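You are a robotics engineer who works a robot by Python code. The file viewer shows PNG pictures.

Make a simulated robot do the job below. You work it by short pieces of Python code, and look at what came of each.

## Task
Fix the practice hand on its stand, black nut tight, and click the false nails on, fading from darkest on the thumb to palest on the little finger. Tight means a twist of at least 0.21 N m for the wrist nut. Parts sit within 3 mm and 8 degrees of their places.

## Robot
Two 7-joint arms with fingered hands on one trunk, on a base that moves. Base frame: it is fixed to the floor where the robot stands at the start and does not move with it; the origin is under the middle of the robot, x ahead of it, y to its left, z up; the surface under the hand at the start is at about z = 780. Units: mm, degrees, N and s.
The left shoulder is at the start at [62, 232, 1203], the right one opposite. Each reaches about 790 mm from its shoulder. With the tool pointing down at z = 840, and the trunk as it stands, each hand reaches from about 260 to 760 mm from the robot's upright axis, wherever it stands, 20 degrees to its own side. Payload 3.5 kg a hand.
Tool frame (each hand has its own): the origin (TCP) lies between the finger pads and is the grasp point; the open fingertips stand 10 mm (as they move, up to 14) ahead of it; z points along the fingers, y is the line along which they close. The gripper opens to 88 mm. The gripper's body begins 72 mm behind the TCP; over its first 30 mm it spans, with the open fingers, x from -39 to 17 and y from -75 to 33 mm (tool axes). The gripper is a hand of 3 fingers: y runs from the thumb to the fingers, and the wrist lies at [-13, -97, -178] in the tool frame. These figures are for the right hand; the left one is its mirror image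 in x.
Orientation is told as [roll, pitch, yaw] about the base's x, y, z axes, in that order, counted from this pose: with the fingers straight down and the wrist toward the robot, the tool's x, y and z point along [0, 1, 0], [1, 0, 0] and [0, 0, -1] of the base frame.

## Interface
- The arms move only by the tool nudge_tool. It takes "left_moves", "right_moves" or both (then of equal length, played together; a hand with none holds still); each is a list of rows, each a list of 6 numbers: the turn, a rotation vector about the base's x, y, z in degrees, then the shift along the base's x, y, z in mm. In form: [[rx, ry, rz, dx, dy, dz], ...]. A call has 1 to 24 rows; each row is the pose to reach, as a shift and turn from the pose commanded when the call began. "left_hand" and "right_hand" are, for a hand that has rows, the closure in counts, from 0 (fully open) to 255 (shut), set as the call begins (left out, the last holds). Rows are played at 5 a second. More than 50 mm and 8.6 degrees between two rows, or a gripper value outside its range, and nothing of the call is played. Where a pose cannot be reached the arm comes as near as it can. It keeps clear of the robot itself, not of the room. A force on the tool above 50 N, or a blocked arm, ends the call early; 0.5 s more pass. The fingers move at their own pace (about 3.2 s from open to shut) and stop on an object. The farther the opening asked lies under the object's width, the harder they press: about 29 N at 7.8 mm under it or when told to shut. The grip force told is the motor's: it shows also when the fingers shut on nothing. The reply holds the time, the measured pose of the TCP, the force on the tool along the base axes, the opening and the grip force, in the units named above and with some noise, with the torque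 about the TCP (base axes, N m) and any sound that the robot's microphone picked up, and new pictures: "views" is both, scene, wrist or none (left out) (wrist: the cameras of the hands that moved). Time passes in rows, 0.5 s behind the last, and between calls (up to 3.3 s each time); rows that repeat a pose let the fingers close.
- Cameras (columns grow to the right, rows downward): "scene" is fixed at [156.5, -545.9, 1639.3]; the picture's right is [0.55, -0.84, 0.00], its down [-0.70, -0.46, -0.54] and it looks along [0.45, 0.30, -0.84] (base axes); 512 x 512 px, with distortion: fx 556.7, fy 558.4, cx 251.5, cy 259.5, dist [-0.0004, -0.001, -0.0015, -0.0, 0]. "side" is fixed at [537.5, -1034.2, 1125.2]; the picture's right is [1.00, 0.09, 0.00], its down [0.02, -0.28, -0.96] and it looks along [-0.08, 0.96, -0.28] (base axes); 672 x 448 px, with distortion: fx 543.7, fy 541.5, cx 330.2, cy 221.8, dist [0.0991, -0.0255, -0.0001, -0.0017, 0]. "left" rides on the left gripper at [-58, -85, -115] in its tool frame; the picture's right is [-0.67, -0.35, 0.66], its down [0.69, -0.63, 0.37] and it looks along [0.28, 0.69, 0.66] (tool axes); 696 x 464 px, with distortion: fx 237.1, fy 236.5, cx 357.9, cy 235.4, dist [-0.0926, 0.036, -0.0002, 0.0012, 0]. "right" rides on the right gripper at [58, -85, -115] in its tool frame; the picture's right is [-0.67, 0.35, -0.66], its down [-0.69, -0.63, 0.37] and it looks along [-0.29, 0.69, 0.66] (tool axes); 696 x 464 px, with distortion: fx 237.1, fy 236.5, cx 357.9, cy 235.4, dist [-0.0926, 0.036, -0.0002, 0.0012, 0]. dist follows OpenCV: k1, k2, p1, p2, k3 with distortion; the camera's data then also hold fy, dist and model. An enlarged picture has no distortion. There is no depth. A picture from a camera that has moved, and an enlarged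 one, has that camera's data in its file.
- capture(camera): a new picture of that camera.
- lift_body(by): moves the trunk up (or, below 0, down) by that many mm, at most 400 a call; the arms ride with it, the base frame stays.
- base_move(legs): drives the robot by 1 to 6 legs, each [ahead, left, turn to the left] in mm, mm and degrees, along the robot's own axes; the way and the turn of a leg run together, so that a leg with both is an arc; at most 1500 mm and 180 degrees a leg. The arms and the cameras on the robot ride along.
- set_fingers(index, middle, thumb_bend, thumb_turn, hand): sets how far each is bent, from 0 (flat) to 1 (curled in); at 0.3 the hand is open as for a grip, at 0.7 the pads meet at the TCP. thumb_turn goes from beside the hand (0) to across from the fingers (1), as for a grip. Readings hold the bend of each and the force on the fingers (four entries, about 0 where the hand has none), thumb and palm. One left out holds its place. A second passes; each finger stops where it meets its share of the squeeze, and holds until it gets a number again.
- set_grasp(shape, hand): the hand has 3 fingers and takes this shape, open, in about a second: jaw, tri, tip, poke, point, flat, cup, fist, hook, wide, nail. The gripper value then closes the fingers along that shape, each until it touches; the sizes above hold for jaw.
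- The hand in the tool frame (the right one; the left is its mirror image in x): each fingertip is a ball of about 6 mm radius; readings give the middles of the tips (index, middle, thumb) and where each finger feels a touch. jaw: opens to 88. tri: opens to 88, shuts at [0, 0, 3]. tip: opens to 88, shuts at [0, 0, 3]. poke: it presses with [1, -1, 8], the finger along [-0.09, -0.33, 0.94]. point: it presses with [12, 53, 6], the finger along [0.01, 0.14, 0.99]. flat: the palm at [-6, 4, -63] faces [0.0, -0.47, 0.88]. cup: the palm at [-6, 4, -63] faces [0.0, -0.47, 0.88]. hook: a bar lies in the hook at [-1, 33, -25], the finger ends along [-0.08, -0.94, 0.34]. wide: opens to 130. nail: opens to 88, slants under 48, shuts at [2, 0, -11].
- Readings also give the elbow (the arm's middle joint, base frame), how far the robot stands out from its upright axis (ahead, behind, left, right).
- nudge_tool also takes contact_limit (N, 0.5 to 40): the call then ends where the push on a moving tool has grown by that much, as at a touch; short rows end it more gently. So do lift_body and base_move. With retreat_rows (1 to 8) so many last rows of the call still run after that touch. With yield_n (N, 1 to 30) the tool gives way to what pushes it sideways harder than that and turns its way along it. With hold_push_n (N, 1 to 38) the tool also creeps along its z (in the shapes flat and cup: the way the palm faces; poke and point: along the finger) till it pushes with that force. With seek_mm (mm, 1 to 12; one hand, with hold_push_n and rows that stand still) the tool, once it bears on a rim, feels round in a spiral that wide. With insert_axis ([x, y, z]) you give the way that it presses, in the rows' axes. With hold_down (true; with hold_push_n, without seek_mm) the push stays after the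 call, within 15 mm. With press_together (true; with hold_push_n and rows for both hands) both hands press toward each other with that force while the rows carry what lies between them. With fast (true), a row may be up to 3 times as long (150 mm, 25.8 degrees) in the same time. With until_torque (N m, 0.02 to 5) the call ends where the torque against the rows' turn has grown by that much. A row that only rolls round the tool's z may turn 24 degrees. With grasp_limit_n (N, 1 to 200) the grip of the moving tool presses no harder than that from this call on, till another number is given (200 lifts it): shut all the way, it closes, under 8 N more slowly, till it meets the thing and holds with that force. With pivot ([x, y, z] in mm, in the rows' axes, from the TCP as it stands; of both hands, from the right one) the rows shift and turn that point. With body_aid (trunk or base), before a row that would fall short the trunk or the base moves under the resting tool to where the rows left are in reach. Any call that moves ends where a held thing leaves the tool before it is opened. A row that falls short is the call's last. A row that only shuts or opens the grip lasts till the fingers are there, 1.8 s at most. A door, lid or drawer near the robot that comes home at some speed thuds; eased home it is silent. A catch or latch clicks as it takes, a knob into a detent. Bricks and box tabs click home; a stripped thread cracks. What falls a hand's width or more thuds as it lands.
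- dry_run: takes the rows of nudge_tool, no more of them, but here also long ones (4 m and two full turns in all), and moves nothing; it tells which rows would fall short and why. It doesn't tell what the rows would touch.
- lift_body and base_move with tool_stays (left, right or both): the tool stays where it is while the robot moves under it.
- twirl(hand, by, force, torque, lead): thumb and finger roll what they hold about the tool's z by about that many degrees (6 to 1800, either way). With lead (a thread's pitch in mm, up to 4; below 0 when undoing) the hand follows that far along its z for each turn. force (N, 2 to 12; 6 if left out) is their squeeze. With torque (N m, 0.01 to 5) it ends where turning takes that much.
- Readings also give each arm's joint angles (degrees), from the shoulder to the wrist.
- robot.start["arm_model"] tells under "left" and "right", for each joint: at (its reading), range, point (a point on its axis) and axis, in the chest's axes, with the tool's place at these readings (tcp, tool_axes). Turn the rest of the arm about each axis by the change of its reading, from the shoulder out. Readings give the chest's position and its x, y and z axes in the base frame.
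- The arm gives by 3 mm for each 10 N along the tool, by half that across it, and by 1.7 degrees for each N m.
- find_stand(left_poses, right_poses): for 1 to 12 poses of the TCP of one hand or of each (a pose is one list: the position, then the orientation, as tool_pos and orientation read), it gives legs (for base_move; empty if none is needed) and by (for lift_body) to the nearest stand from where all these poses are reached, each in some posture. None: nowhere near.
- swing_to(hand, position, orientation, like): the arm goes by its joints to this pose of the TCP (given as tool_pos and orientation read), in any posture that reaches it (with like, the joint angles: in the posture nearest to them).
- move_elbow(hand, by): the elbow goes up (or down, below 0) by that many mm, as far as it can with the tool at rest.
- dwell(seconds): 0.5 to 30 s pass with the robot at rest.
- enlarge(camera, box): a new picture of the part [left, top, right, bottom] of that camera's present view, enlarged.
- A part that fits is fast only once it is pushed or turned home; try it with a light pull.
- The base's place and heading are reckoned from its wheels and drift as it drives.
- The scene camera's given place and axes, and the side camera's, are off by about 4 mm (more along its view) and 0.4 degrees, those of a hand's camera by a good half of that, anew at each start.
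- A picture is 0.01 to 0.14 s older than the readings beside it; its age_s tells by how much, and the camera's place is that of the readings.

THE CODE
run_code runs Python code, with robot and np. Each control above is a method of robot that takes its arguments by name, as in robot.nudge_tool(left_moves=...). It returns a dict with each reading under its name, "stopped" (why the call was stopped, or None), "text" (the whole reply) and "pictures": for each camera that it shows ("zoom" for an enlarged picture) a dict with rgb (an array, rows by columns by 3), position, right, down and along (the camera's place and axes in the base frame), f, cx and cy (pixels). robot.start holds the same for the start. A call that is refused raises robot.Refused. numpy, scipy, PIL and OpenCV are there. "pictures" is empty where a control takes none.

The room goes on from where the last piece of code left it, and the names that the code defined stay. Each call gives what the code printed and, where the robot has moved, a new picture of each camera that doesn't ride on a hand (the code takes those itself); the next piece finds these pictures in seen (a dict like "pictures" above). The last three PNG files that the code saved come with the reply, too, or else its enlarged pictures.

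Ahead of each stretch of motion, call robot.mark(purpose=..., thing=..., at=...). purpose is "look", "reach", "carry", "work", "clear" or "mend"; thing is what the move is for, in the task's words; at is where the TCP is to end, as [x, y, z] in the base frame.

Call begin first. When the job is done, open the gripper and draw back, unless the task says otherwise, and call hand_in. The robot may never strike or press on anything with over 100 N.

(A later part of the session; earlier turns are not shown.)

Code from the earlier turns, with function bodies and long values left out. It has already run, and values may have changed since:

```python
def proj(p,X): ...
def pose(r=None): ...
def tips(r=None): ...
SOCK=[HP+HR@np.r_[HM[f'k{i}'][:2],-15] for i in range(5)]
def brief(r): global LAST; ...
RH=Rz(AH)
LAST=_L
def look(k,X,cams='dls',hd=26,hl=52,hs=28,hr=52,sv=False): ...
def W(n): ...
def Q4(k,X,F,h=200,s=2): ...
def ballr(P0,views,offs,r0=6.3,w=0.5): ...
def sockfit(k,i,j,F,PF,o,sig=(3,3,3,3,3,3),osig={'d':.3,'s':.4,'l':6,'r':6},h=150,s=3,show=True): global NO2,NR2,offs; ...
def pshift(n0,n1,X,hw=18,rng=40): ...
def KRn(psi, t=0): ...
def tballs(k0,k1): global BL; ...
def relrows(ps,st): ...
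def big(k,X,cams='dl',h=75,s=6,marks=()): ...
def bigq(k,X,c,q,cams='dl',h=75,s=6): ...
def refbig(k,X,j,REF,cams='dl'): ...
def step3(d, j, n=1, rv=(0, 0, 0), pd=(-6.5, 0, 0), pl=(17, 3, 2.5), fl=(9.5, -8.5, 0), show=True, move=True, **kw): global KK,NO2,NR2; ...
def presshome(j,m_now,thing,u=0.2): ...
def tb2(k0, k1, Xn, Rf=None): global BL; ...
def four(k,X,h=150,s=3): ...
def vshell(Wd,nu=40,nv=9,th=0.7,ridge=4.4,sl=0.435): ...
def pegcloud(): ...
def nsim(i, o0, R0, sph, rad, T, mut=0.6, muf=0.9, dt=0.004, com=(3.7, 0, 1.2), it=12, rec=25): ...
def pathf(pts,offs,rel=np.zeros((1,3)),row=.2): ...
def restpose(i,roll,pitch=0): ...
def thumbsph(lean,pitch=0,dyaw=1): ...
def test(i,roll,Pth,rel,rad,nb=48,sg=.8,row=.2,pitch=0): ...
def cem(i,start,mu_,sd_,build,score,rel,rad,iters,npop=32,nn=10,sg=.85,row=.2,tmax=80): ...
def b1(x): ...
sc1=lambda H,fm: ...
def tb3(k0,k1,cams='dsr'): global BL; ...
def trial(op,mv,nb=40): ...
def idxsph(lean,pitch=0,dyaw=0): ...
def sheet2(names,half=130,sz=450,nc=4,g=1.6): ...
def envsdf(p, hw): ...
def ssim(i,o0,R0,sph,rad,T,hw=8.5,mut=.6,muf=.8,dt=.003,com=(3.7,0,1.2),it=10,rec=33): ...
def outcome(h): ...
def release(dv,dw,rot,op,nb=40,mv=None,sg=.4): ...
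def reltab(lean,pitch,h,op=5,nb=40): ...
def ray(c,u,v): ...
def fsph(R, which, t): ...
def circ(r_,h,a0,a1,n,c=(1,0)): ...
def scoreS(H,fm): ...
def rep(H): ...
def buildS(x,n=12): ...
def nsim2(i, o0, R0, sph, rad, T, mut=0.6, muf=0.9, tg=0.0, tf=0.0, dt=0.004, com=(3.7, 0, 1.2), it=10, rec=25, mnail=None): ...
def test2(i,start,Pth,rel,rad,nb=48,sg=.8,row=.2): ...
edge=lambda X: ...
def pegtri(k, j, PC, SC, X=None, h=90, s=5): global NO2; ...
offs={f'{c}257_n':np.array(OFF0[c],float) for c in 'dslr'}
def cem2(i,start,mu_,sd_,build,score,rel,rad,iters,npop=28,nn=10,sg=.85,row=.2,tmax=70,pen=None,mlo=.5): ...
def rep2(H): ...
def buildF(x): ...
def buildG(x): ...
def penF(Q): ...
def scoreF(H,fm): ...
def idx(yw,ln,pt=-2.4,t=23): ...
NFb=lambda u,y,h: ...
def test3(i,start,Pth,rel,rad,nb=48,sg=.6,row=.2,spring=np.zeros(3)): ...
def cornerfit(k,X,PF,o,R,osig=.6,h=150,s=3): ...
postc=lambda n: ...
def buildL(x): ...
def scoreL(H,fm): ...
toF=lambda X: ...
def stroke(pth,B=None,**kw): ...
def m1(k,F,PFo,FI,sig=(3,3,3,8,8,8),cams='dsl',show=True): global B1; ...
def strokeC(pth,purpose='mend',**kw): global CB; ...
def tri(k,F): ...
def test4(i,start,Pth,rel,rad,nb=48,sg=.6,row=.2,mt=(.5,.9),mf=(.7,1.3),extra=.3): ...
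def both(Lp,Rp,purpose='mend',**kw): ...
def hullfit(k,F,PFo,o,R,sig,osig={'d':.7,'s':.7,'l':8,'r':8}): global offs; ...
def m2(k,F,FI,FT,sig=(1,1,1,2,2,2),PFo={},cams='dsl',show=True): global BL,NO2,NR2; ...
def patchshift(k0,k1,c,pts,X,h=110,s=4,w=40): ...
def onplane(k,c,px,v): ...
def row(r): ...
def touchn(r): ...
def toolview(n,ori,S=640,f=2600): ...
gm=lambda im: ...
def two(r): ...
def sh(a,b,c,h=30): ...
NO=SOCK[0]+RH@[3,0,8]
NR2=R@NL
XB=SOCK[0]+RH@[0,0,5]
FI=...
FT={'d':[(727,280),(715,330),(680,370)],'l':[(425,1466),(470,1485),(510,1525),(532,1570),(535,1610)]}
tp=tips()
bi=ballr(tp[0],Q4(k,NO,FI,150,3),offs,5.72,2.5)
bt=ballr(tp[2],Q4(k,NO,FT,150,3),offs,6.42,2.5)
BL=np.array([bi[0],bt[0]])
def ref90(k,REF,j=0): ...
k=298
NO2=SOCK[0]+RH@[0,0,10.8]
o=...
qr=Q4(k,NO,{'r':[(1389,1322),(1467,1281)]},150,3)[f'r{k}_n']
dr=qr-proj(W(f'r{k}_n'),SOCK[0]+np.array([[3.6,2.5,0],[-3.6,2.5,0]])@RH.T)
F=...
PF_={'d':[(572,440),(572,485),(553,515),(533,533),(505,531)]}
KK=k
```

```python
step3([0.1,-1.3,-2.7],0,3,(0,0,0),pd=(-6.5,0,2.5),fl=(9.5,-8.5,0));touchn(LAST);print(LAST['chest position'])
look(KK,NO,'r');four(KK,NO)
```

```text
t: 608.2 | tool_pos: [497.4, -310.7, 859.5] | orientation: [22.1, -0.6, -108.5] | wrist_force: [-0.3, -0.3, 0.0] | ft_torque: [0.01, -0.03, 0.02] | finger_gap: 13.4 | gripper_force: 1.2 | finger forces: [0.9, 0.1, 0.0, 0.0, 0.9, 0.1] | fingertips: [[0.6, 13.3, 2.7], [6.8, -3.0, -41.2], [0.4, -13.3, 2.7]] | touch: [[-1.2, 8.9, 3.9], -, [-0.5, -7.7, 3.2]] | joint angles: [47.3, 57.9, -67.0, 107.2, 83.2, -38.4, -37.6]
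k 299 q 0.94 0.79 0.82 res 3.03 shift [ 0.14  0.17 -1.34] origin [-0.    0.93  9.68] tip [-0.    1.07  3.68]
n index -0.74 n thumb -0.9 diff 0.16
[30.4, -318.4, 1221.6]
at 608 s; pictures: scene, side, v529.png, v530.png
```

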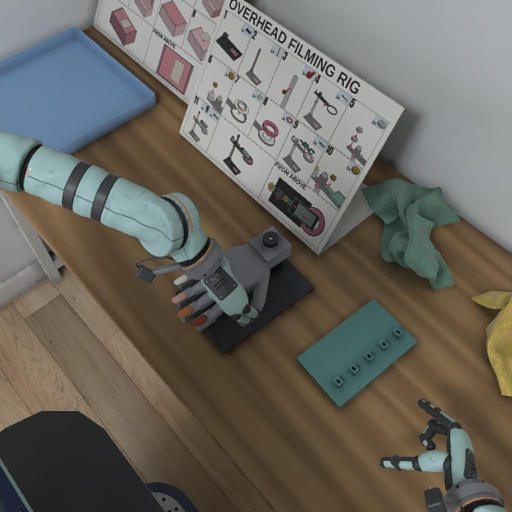

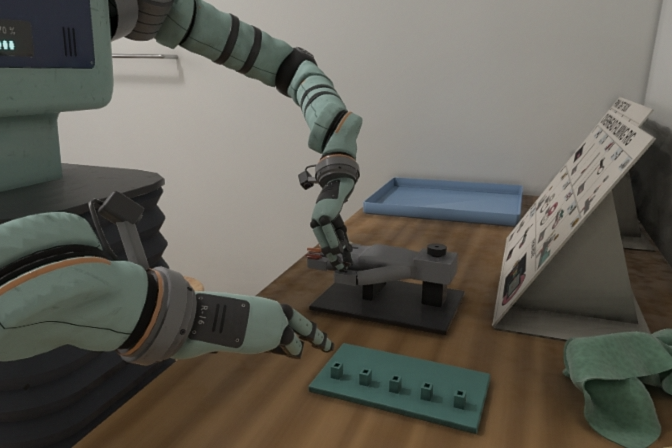

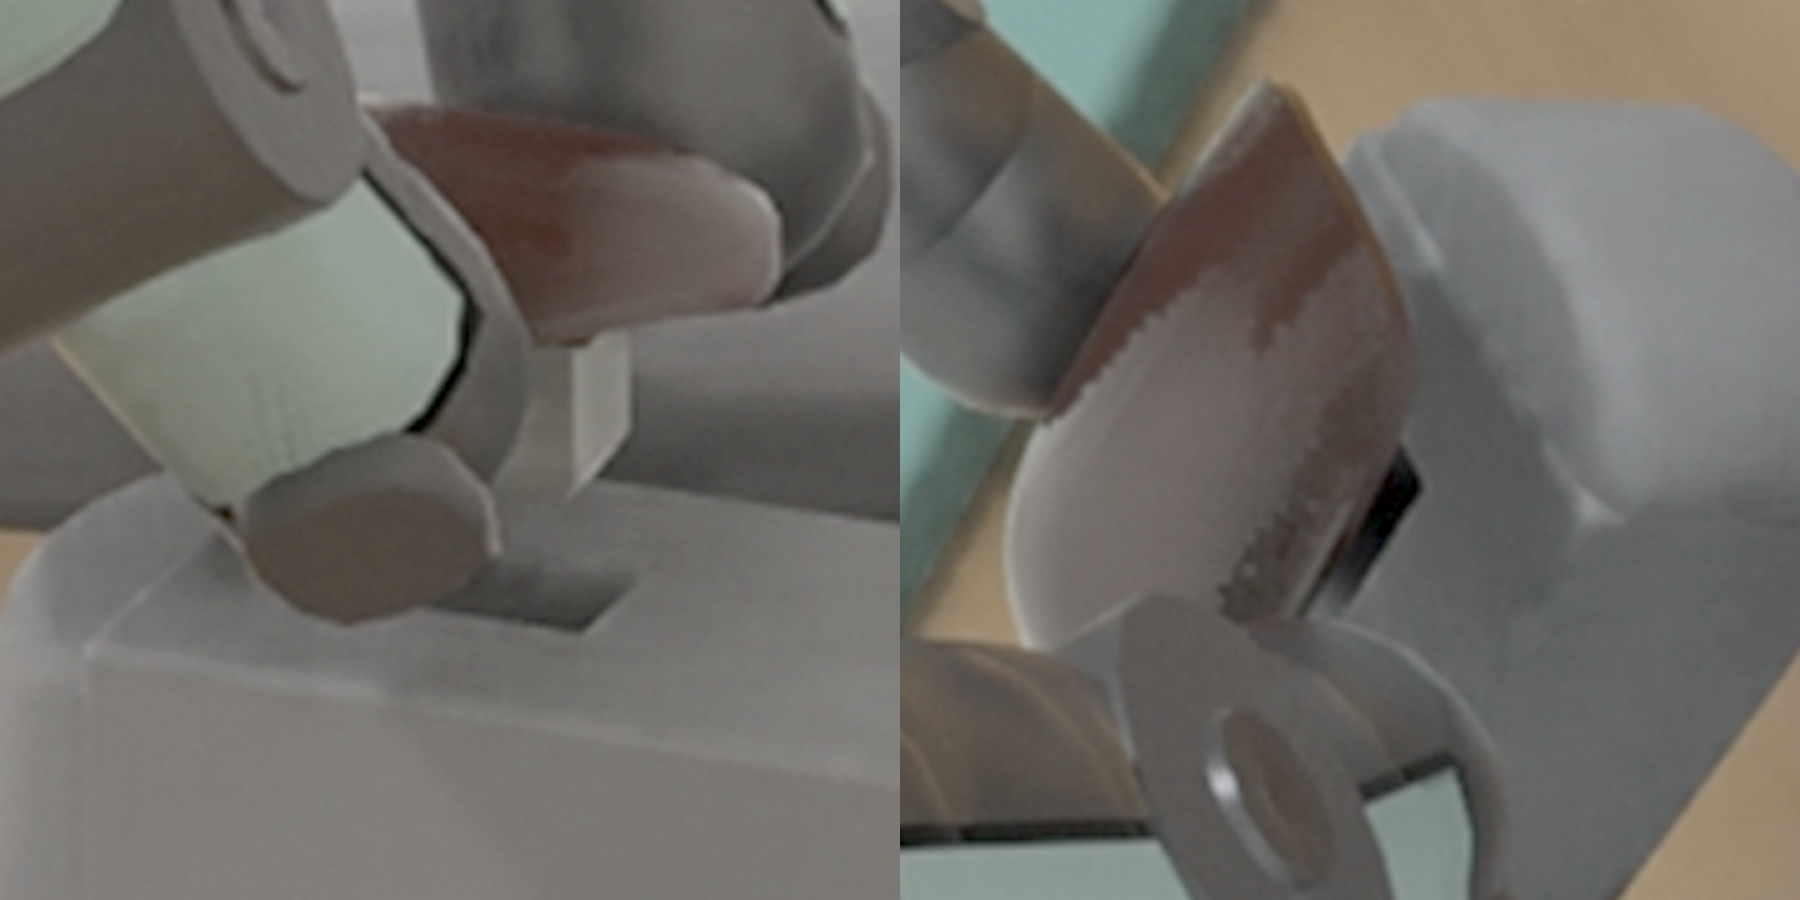

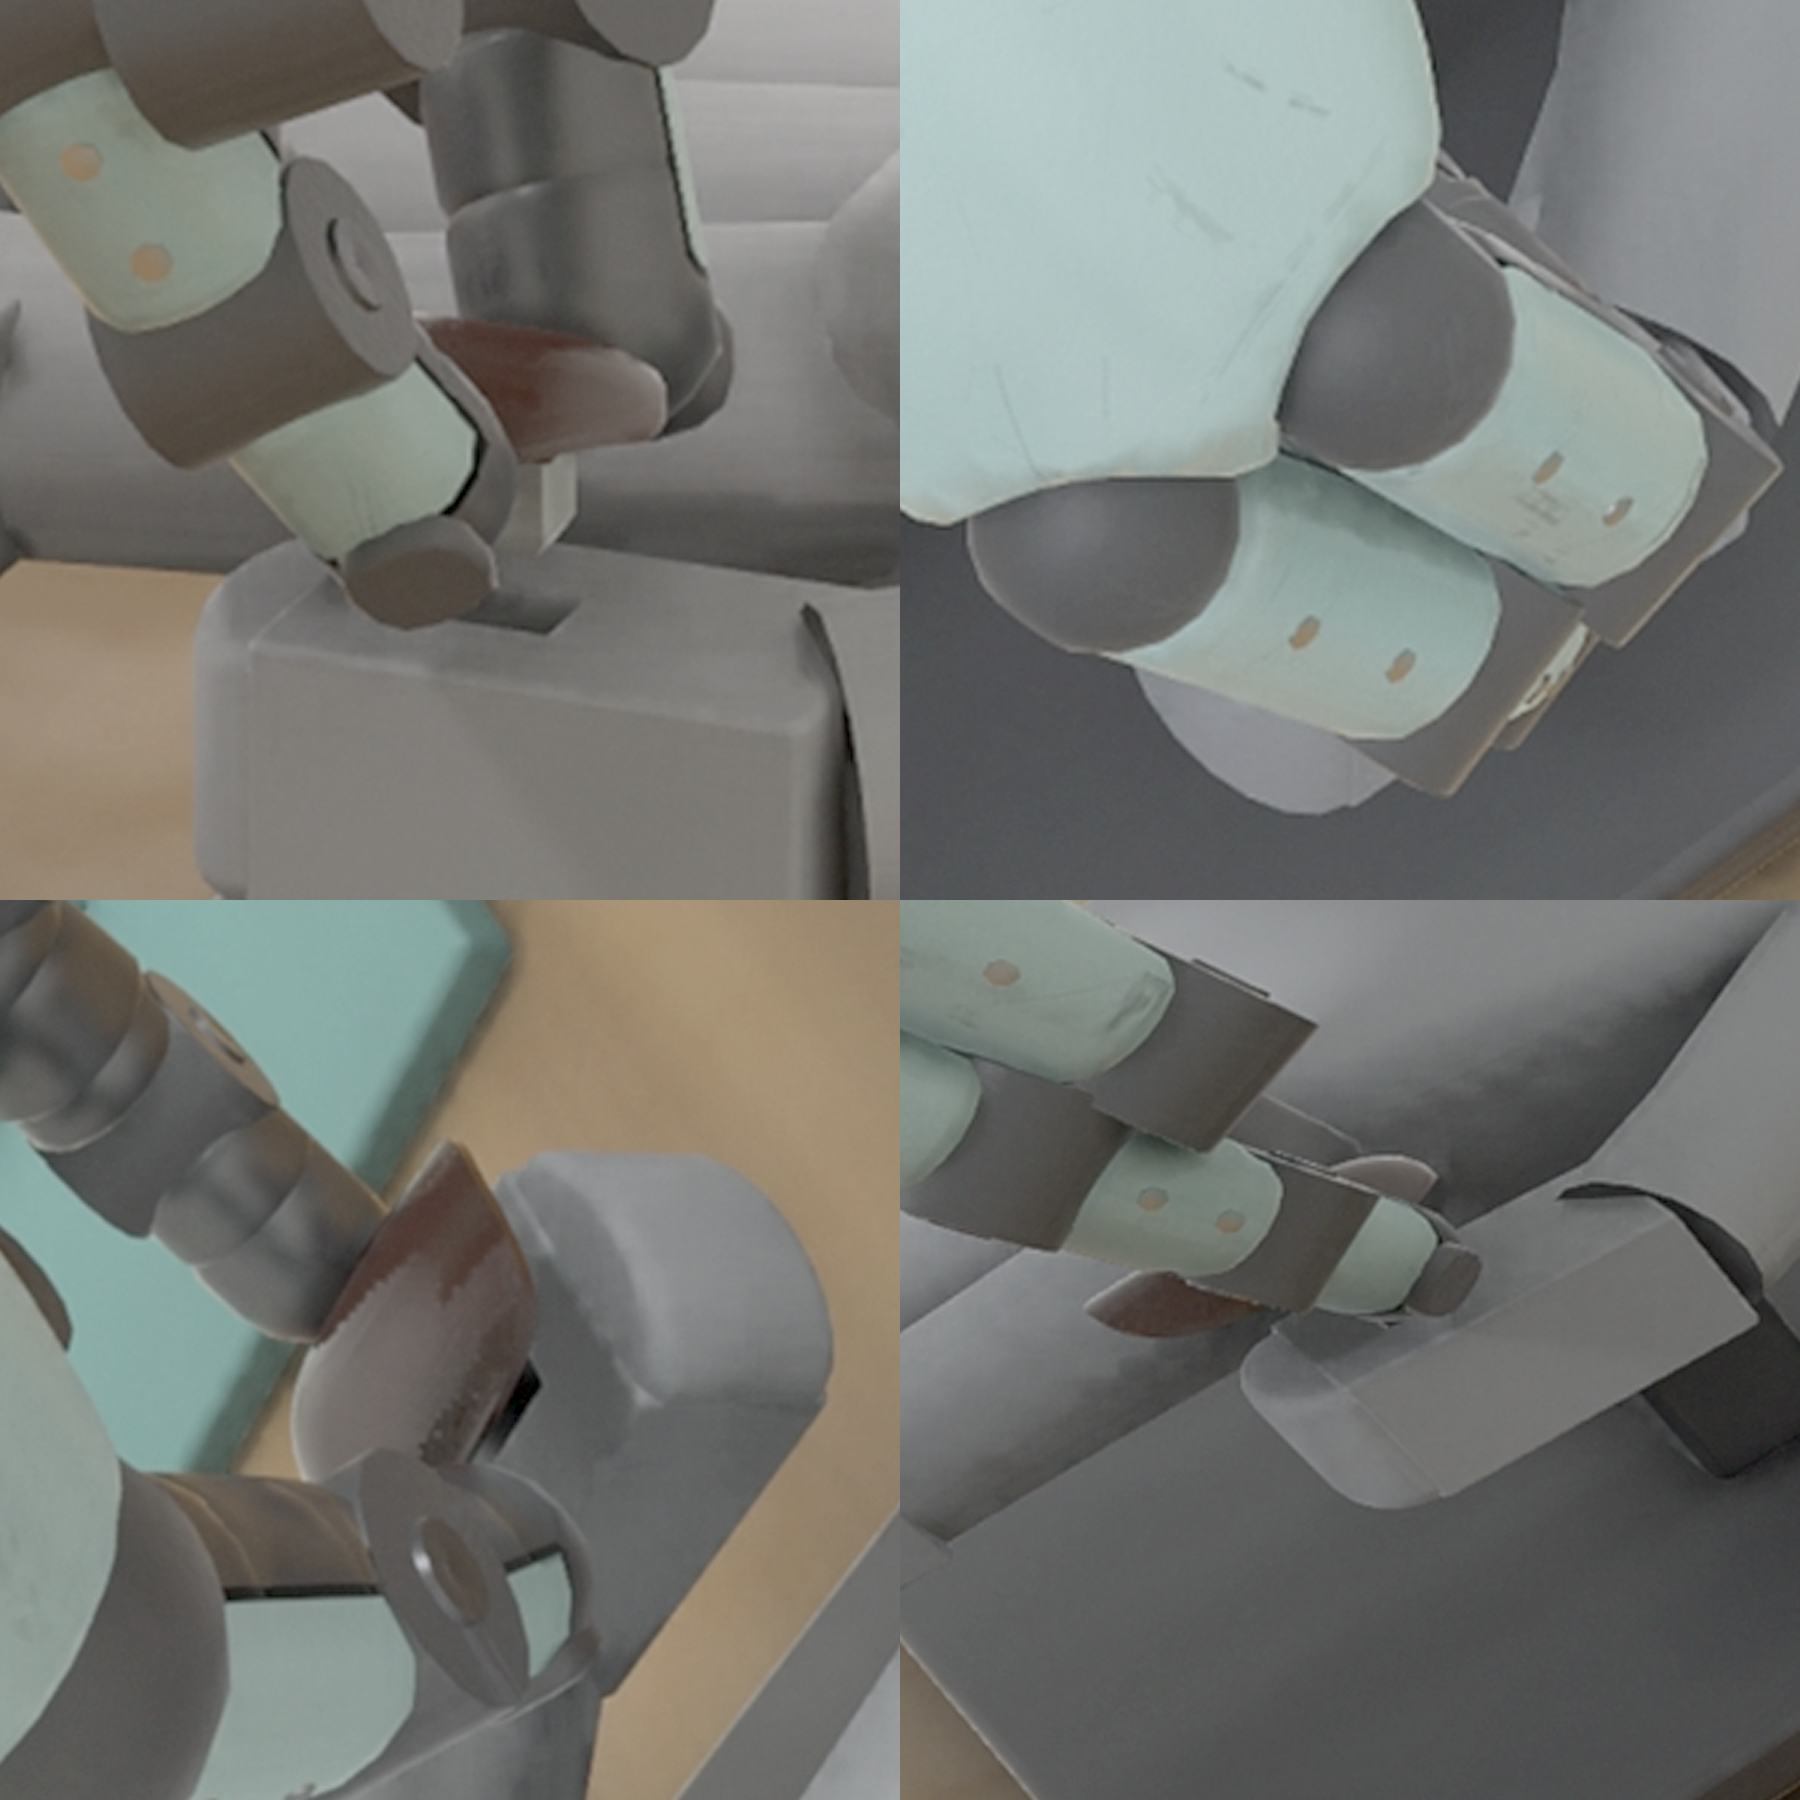

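```python
def track(k0,k1,N0):
    J=lambda n,X:(proj(W(n),X+np.eye(3))-proj(W(n),X)).T
    A=[];y=[]
    for c,pn,pf,h in (('d',(-7,0,2),None,18),('d',(0,17,-2),None,22),('s',(2,22,8),None,22),('r',(0,16,6),(14,6,-10),20),('l',(10,-2,4),(15,-6,-14),22)):
        X=N0+RH@pn;a,va=pshift(f'{c}{k0}_n',f'{c}{k1}_n',X,h,40);b,vb=(0,1) if pf is None else pshift(f'{c}{k0}_n',f'{c}{k1}_n',SOCK[0]+RH@pf,30,40)
        print(c,np.round(a,1),round(va,2),np.round(b,1),round(vb,2))
        if min(va,vb)>.85: A.append(J(f'{c}{k1}_n',X));y.append(a-b)
    A=np.vstack(A);y=np.concatenate(y);x=np.linalg.lstsq(A,y,rcond=None)[0];print('res',(A@x-y).round(1),'shift',x@RH,'tip',(N0+x-6*NR2[:,2]-SOCK[0])@RH);return N0+x
N298=SOCK[0]+RH@[-.14,.75,11.01]
N299=track(298,299,N298);NO2=N299.copy()
k=299
o=ref90(k,{'d':[((583,632),(-3.6,2.5)),((643,571),(-3.6,-2.5))],'l':[((1424,487),(3.6,-2.5)),((1341,617),(-3.6,-2.5))]});o['r']=dr.mean(0)
F={'d':[(425,318),(475,317),(535,329),(600,345),(640,361),(662,385),(667,415),(654,439),(614,446)],
'l':[(447,1140),(428,1157),(405,1188),(382,1225),(348,1285),(317,1345),(297,1390),(291,1430),(296,1470),(467,1158),(502,1222),(528,1276),(535,1316),(527,1360),(501,1412),(476,1455)],
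'r':[(1084,1309),(1103,1326),(1143,1338),(1193,1336),(1243,1318),(1113,1283),(1349,1163),(1389,1155),(1421,1159),(1438,1174),(1429,1195)]}
PF_={'d':[(577,463),(577,508),(558,538),(538,556)]}
sockfit(k,2,0,F,PF_,o,sig=(3,3,3,1,1,1),osig={'d':.3,'s':.4,'l':.5,'r':1.},show=False)
```

```text
d [1.4 7.5] 0.95 0 1
d [1.9 7.4] 0.91 0 1
s [-9.8 -0.9] 0.99 0 1
r [2.1 5.1] 0.82 [0.1 0.1] 0.99
l [11.9  1.2] 0.98 [-7.2 -4.7] 0.99
res [-0.3  0.8 -0.4  0.8 -1.3 -0.2 -1.9  0.9] shift [ 0.65 -2.19 -2.17] tip [ 0.5  -1.3   2.84]
d [-1.27  0.11] [0.01 0.58]
l [-12.04   3.24] [0.16 0.14]
nail [-0.06 -0.09  0.03 -0.91 -0.26  0.04] peg tip [-0.03 -0.19 -5.97] cost 19.1 {'d299_n': [-1.2, 0.1], 'l299_n': [-12.0, 3.0], 'r299_n': [-7.4, -31.7]}
IN SOCKET origin [ 0.45 -1.54  8.86] peg tip [ 0.48 -1.49  2.86] rpy [ 0.44 -0.28  1.29]
TCP [ 1.99 -0.23 16.13] nail in tool [-1.34 -1.39  7.3 ]
at 608 s; pictures: none, as the robot has not moved
```

```python
def fine(d,prof=(.4,.8,1,1)):
    global KK,NO2
    d=RH@np.array(d,float);r=robot.nudge_tool(left_moves=[[0,0,0,*(d*a).round(3).tolist()] for a in prof]);brief(r);touchn(r);print(r['chest position'])
    look(KK+1,NO,'dlsr',hd=24,hs=28,hl=60);NO2=track(KK,KK+1,NO2);KK+=1;big(KK,SOCK[0]+RH@[2,0,4],'dl',90,5)
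fine([-.25,1.15,-.9])
```

```text
t: 609.1 | tool_pos: [495.9, -310.6, 859.1] | orientation: [22.1, -0.6, -108.5] | wrist_force: [-0.3, 0.8, 0.9] | ft_torque: [0.01, -0.02, 0.03] | finger_gap: 13.4 | gripper_force: 0.6 | finger forces: [0.9, 0.1, 0.0, 0.1, 0.9, 0.1] | fingertips: [[0.6, 13.3, 2.7], [6.8, -3.0, -41.2], [0.4, -13.3, 2.7]] | touch: [[-1.3, 7.7, 4.3], -, [-1.9, -8.8, 3.1]] | joint angles: [47.2, 57.6, -67.0, 106.9, 83.0, -38.4, -37.6]
n index -1.15 n thumb -1.34 diff 0.18
[30.4, -318.4, 1221.6]
d [ 0.3 11.9] 0.86 0 1
d [ 0.3 12.3] 0.96 0 1
s [5.4 7.1] 0.98 0 1
r [5.9 3.9] 0.92 [ 0.2 -0.1] 0.98
l [ 6.7 12. ] 0.98 [ 3.7 12.8] 0.99
res [ 0.2 -0.3  0.1 -0.5  0.  -0.7  1.1  0.   0.9 -1.3] shift [-0.44  0.94 -1.47] tip [ 0.03 -0.55  1.39]
at 609 s; pictures: scene, side, v531.png
```

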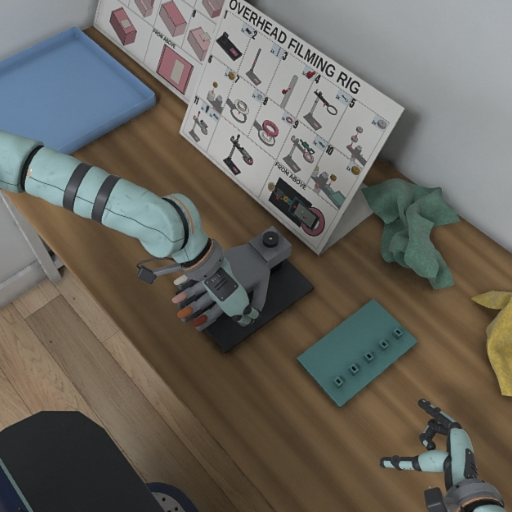

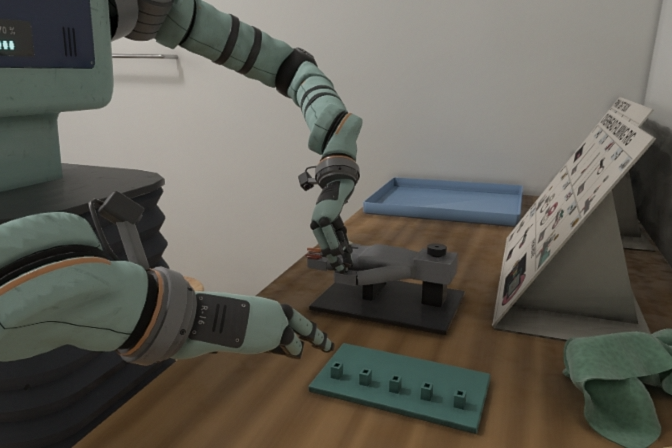

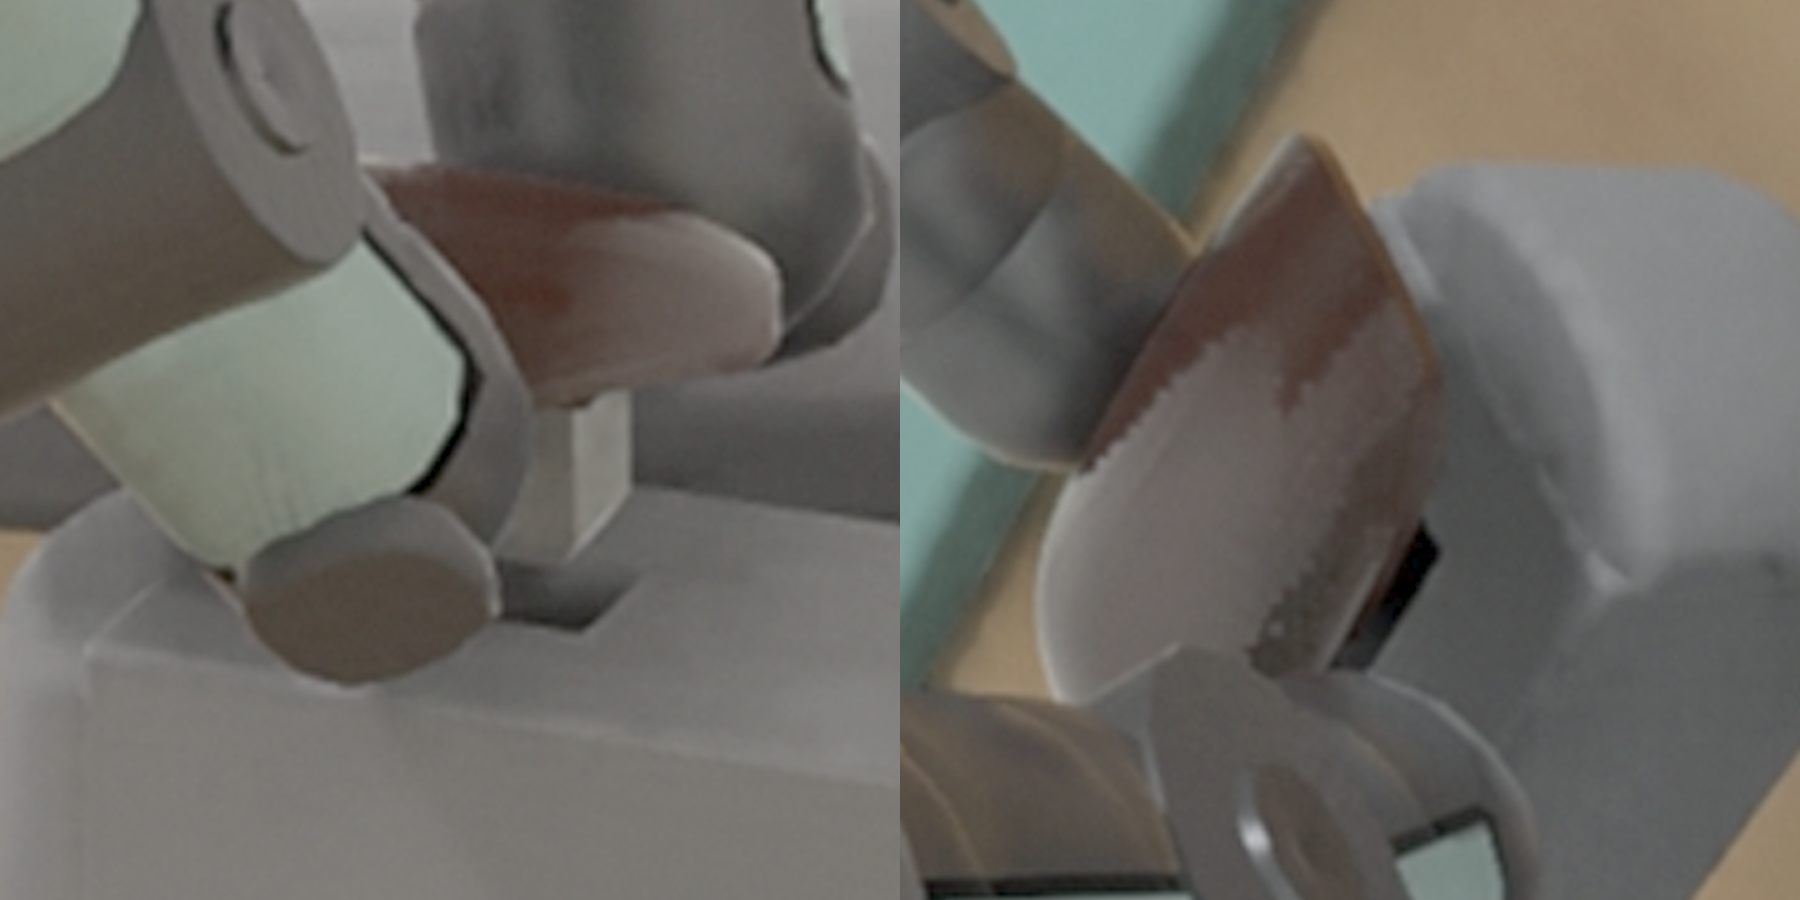

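```python
fine([0,.35,-1.9],(.3,.6,.85,1))
```

```text
t: 610.4 | tool_pos: [495.1, -310.5, 857.2] | orientation: [22.1, -0.6, -108.5] | wrist_force: [-0.9, -0.3, 0.7] | ft_torque: [-0.01, 0.03, 0.0] | finger_gap: 13.5 | gripper_force: 0.9 | finger forces: [1.1, 0.0, 0.0, 0.1, 0.9, 0.0] | fingertips: [[0.6, 13.3, 2.7], [6.8, -3.0, -41.2], [0.4, -13.3, 2.7]] | touch: [[-1.0, 7.8, 3.4], -, [-1.5, -8.4, 2.6]] | joint angles: [47.0, 57.5, -67.1, 106.7, 82.8, -38.1, -37.8]
n index -0.21 n thumb -0.72 diff 0.52
[30.4, -318.5, 1221.6]
d [-3.6 10.9] 0.77 0 1
d [-4.4 14.4] 0.95 0 1
s [-3.2  8.6] 0.98 0 1
r [3.4 7.4] 0.91 [0.1 0.1] 0.98
l [23.6 -8.2] 0.76 [ 5.  -7.4] 0.98
res [ 0.1 -0.1  0.1 -0.1 -0.   0.4] shift [ 0.67  0.01 -2.37] tip [ 0.7  -0.54 -0.98]
at 610 s; pictures: scene, side, v532.png
```

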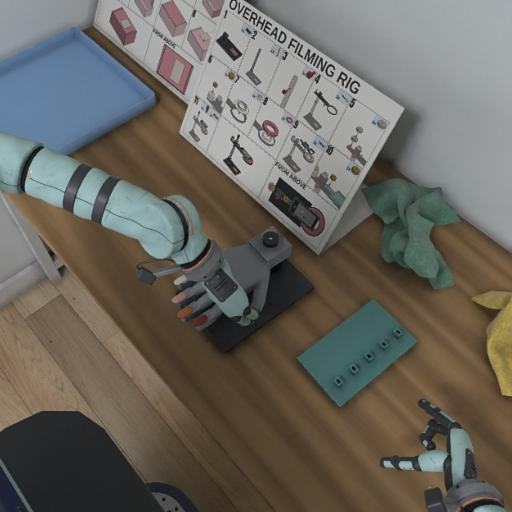

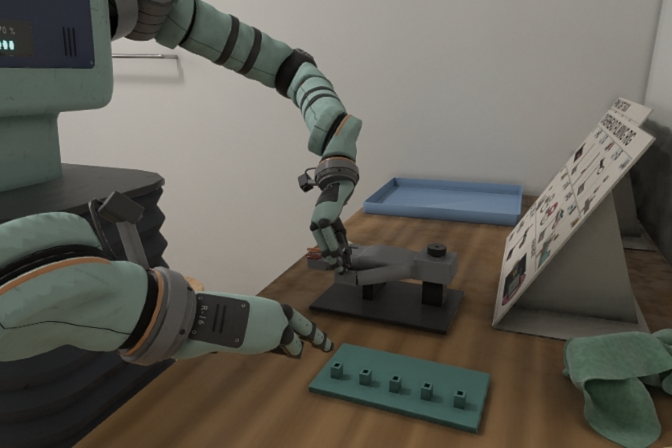

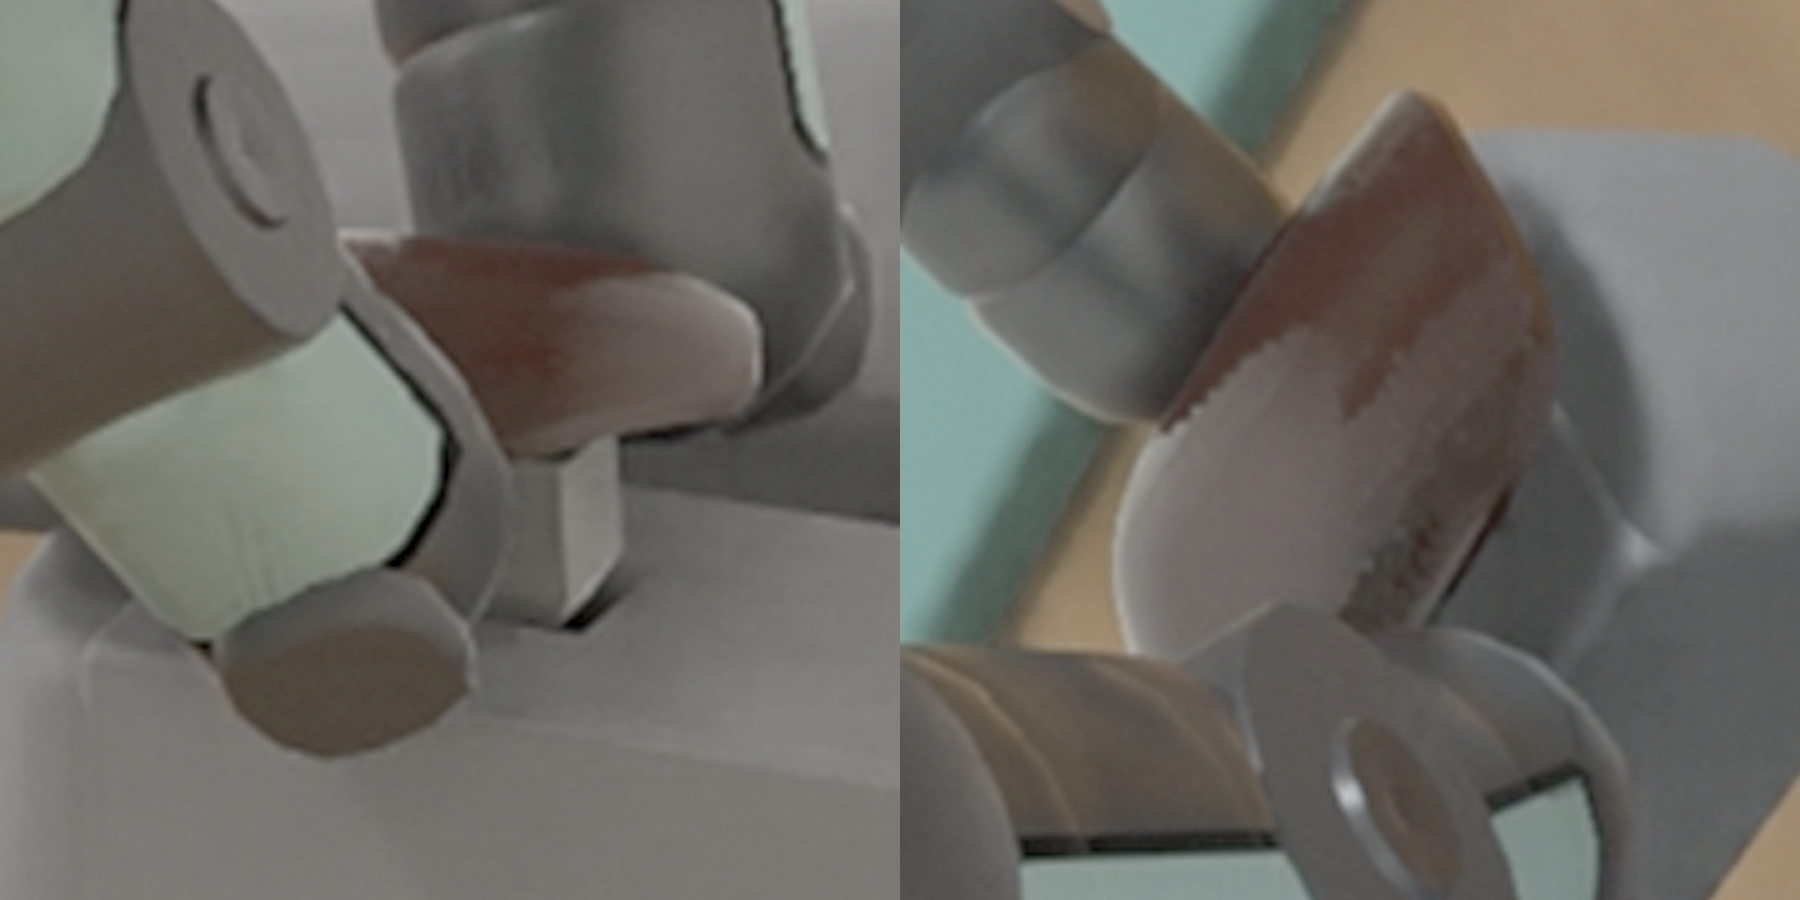

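```python
def fine2(rows):
    global KK,NO2
    r=robot.nudge_tool(left_moves=[[0,0,0,*(RH@np.array(d,float)).round(3).tolist()] for d in rows]);brief(r);touchn(r);print(r['chest position'])
    look(KK+1,NO,'dlsr',hd=24,hs=28,hl=60);NO2=track(KK,KK+1,NO2);KK+=1;big(KK,SOCK[0]+RH@[2,0,4],'dl',90,5)
fine2([(-.35,.1,-.1),(-.6,.2,-.4),(-.7,.25,-.9),(-.7,.25,-1.4)])
```

```text
t: 611.5 | tool_pos: [496.8, -312.9, 855.7] | orientation: [22.1, -0.6, -108.5] | wrist_force: [-0.5, -1.4, 1.3] | ft_torque: [0.01, 0.01, -0.01] | finger_gap: 12.0 | gripper_force: 1.2 | finger forces: [0.8, 0.0, 0.1, 0.1, 1.0, 0.0] | fingertips: [[0.6, 13.3, 2.7], [6.8, -3.0, -41.2], [0.4, -13.3, 2.7]] | touch: [[-0.3, 7.8, 3.9], -, [-0.8, -7.2, 3.9]] | joint angles: [47.1, 57.1, -67.2, 106.2, 83.0, -38.1, -38.2]
n index -0.41 n thumb -1.67 diff 1.26
[30.3, -318.4, 1221.6]
d [ 6.9 17. ] 0.68 0 1
d [8.3 9.8] 0.98 0 1
s [ 8.9 -0.4] 0.98 0 1
r [10.3  0.3] 0.94 [ 0.2 -0. ] 0.99
l [-27.2  16.9] 0.76 [-7.  -2.5] 0.99
res [ 0.3  0.1  0.   0.3 -0.4 -0.1] shift [-1.58  0.48 -1.16] tip [-0.88 -0.07 -2.14]
at 612 s; pictures: scene, side, v533.png
```

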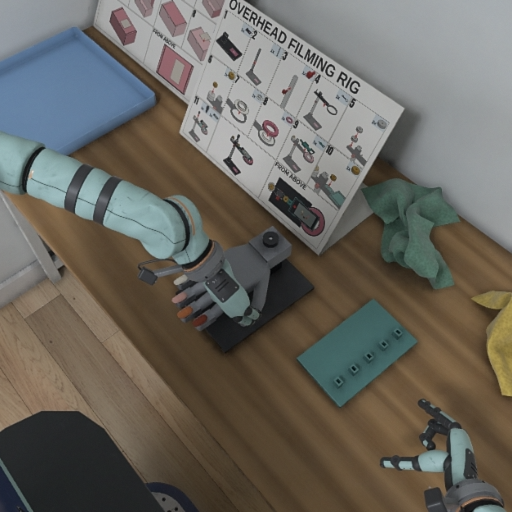

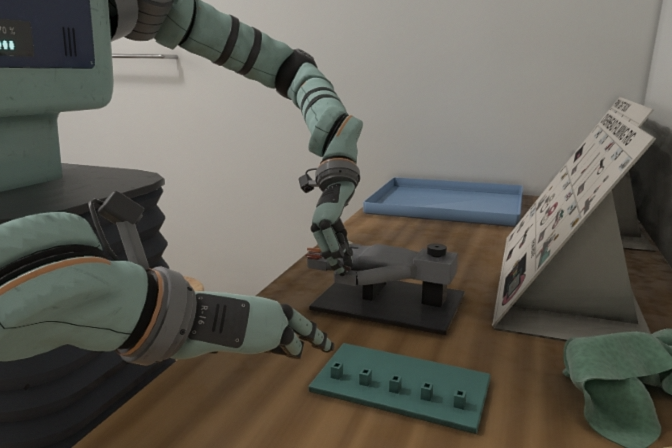

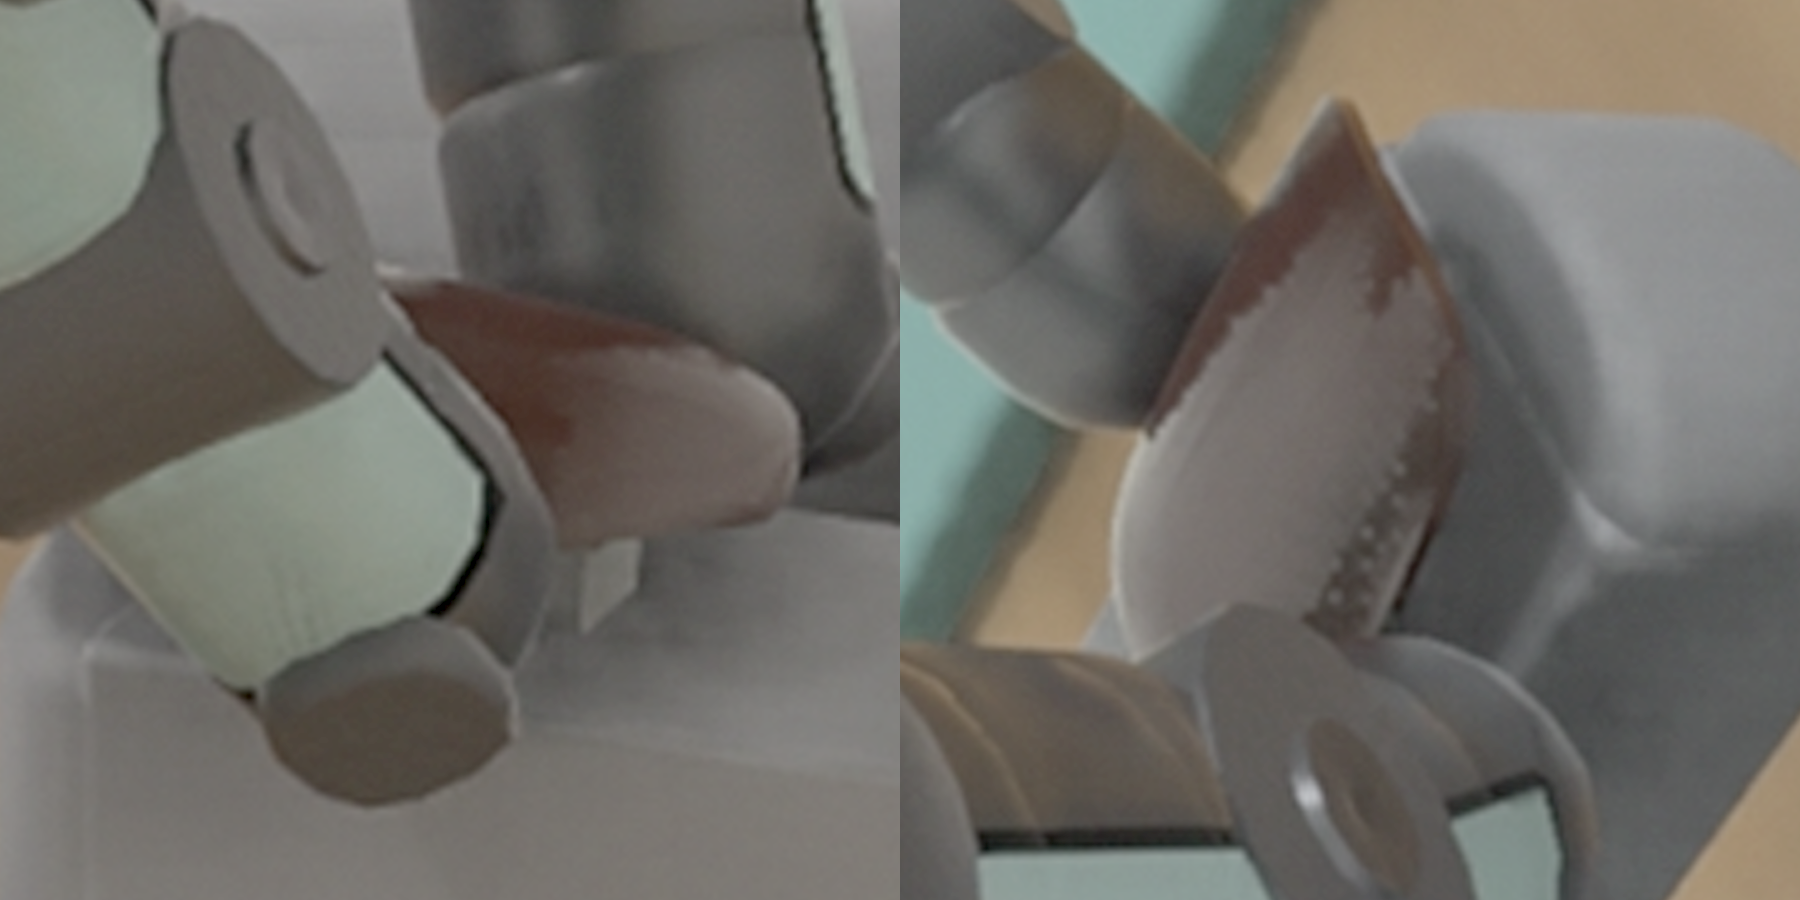

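```python
fine2([(.15,0,-.2),(.3,0,-.5),(.35,0,-.8),(.35,0,-1.0)])
```

```text
t: 612.6 | tool_pos: [497.0, -311.7, 854.8] | orientation: [22.1, -0.7, -108.5] | wrist_force: [1.3, 1.1, 2.1] | ft_torque: [-0.01, 0.0, -0.05] | finger_gap: 10.7 | gripper_force: 1.1 | finger forces: [1.5, 0.0, 0.1, 0.0, 1.9, 0.0] | fingertips: [[-0.9, 12.6, 3.6], [6.8, -3.0, -41.2], [0.4, -13.3, 2.7]] | touch: [[-1.0, 9.3, 5.8], -, [-1.1, -9.2, 5.8]] | joint angles: [46.9, 57.1, -67.2, 106.1, 82.8, -38.0, -38.3]
n index -2.43 n thumb -3.54 diff 1.11
[30.3, -318.4, 1221.6]
d [-2.   4.3] 0.87 0 1
d [-0.7  6.2] 0.98 0 1
s [-4.   1.8] 0.89 0 1
r [1.  4.1] 0.94 [ 0.3 -0.1] 0.97
l [12.8  6.6] 0.94 [ 6.  -1.7] 0.99
res [ 2.4  0.9  1.2 -1.  -0.6 -1.5 -0.1 -1.5  1.9 -5.5] shift [ 0.28 -0.91 -1.2 ] tip [-0.6  -0.98 -3.34]
at 613 s; pictures: scene, side, v534.png
```

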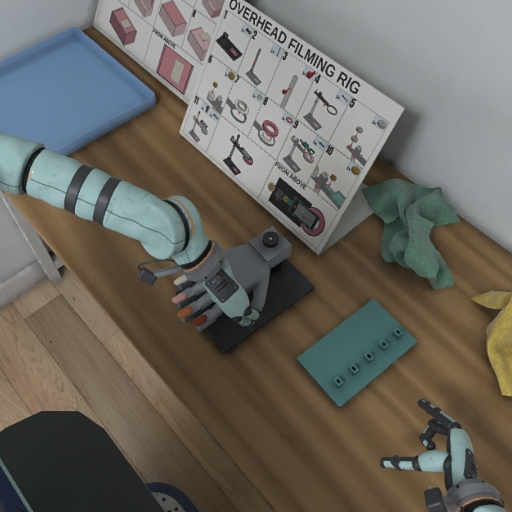

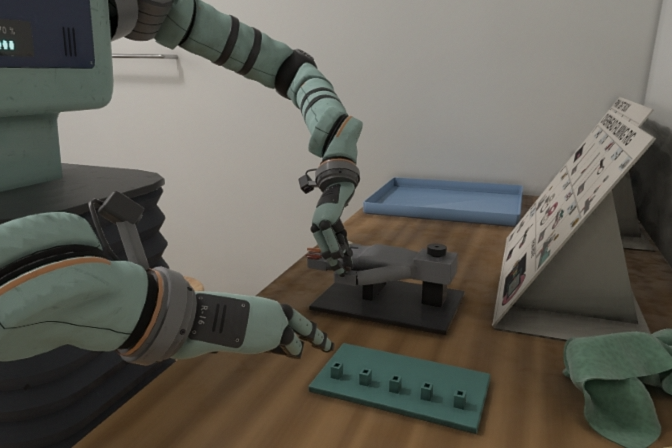

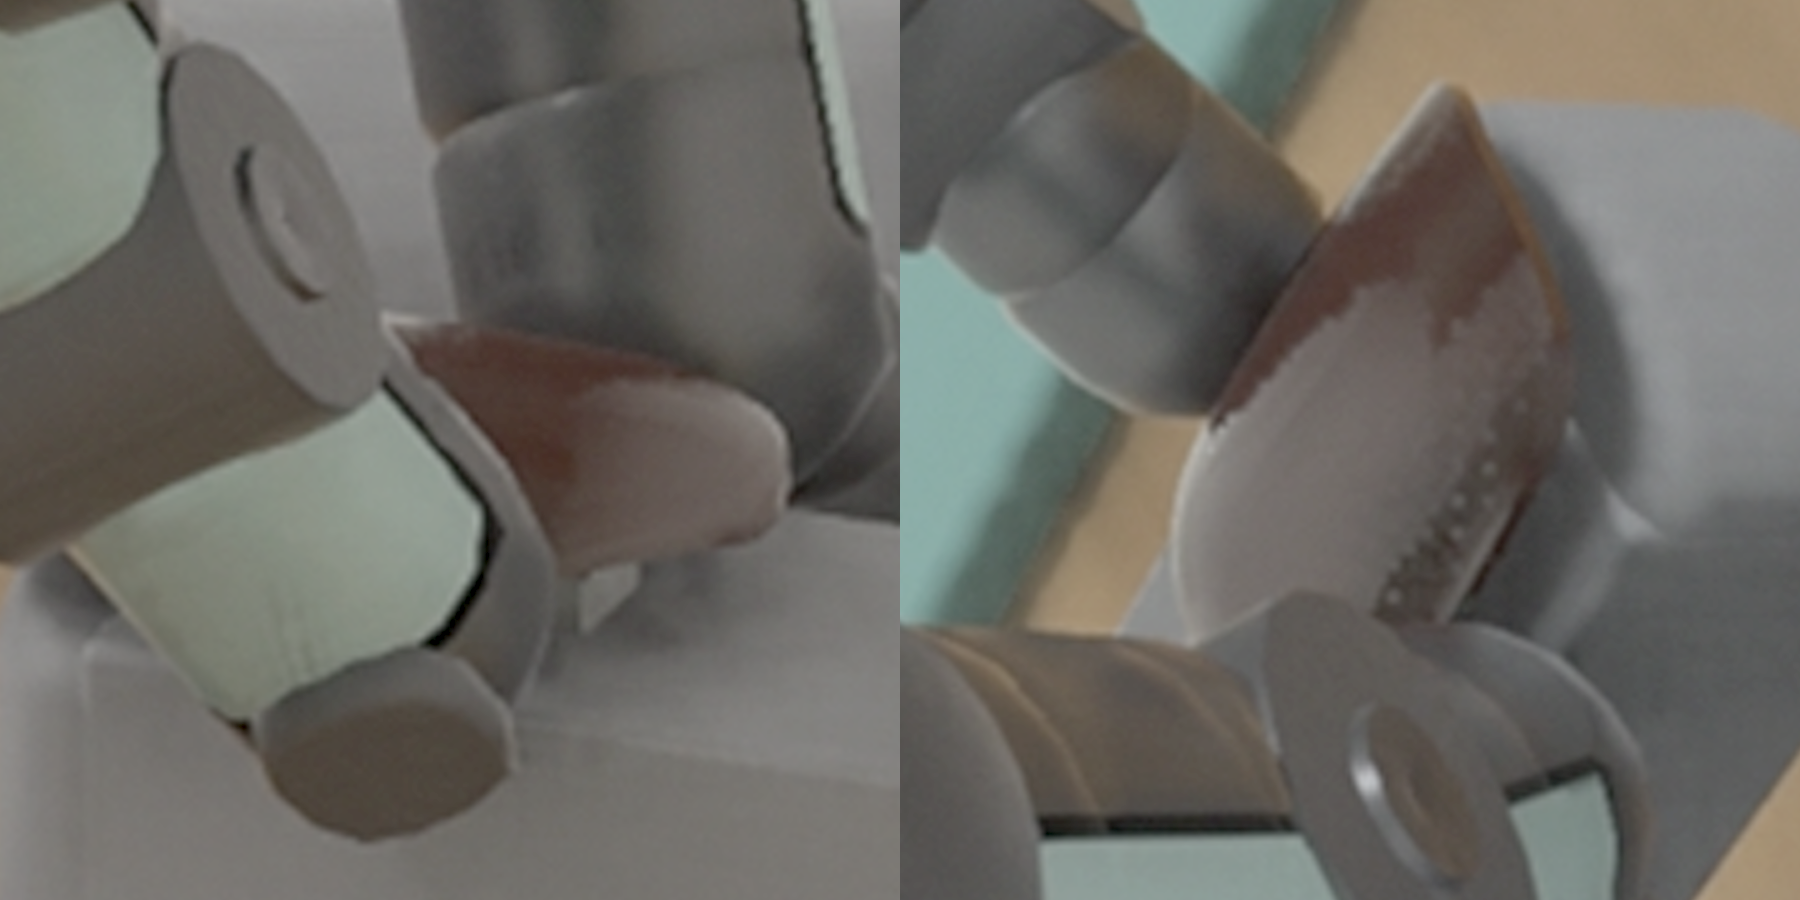

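```python
robot.mark(purpose='clear',thing='darkest (brown) false nail',at=pose(LAST)[0].round(1).tolist())
r=robot.nudge_tool(left_moves=[[0]*6],left_hand=196);brief(r)
KK+=1;look(KK,NO,'dlsr',hd=24,hs=28,hl=60);four(KK,NO)
```

```text
t: 613.9 | tool_pos: [496.7, -312.3, 853.2] | orientation: [22.1, -0.6, -108.5] | wrist_force: [-0.1, -0.2, 0.0] | mean force: [0.07, -0.01, 1.36] | ft_torque: [-0.02, 0.02, 0.04] | finger_gap: 19.1 | gripper_force: 0.0 | finger forces: [0.0, 0.0, 0.0, 0.0, 0.1, 0.0] | fingertips: [[0.0, 15.4, 3.6], [7.2, -3.0, -39.8], [-0.8, -16.5, 3.1]] | joint angles: [46.9, 57.1, -67.2, 106.1, 83.0, -37.9, -38.5]
at 614 s; pictures: scene, side, v535.png
```

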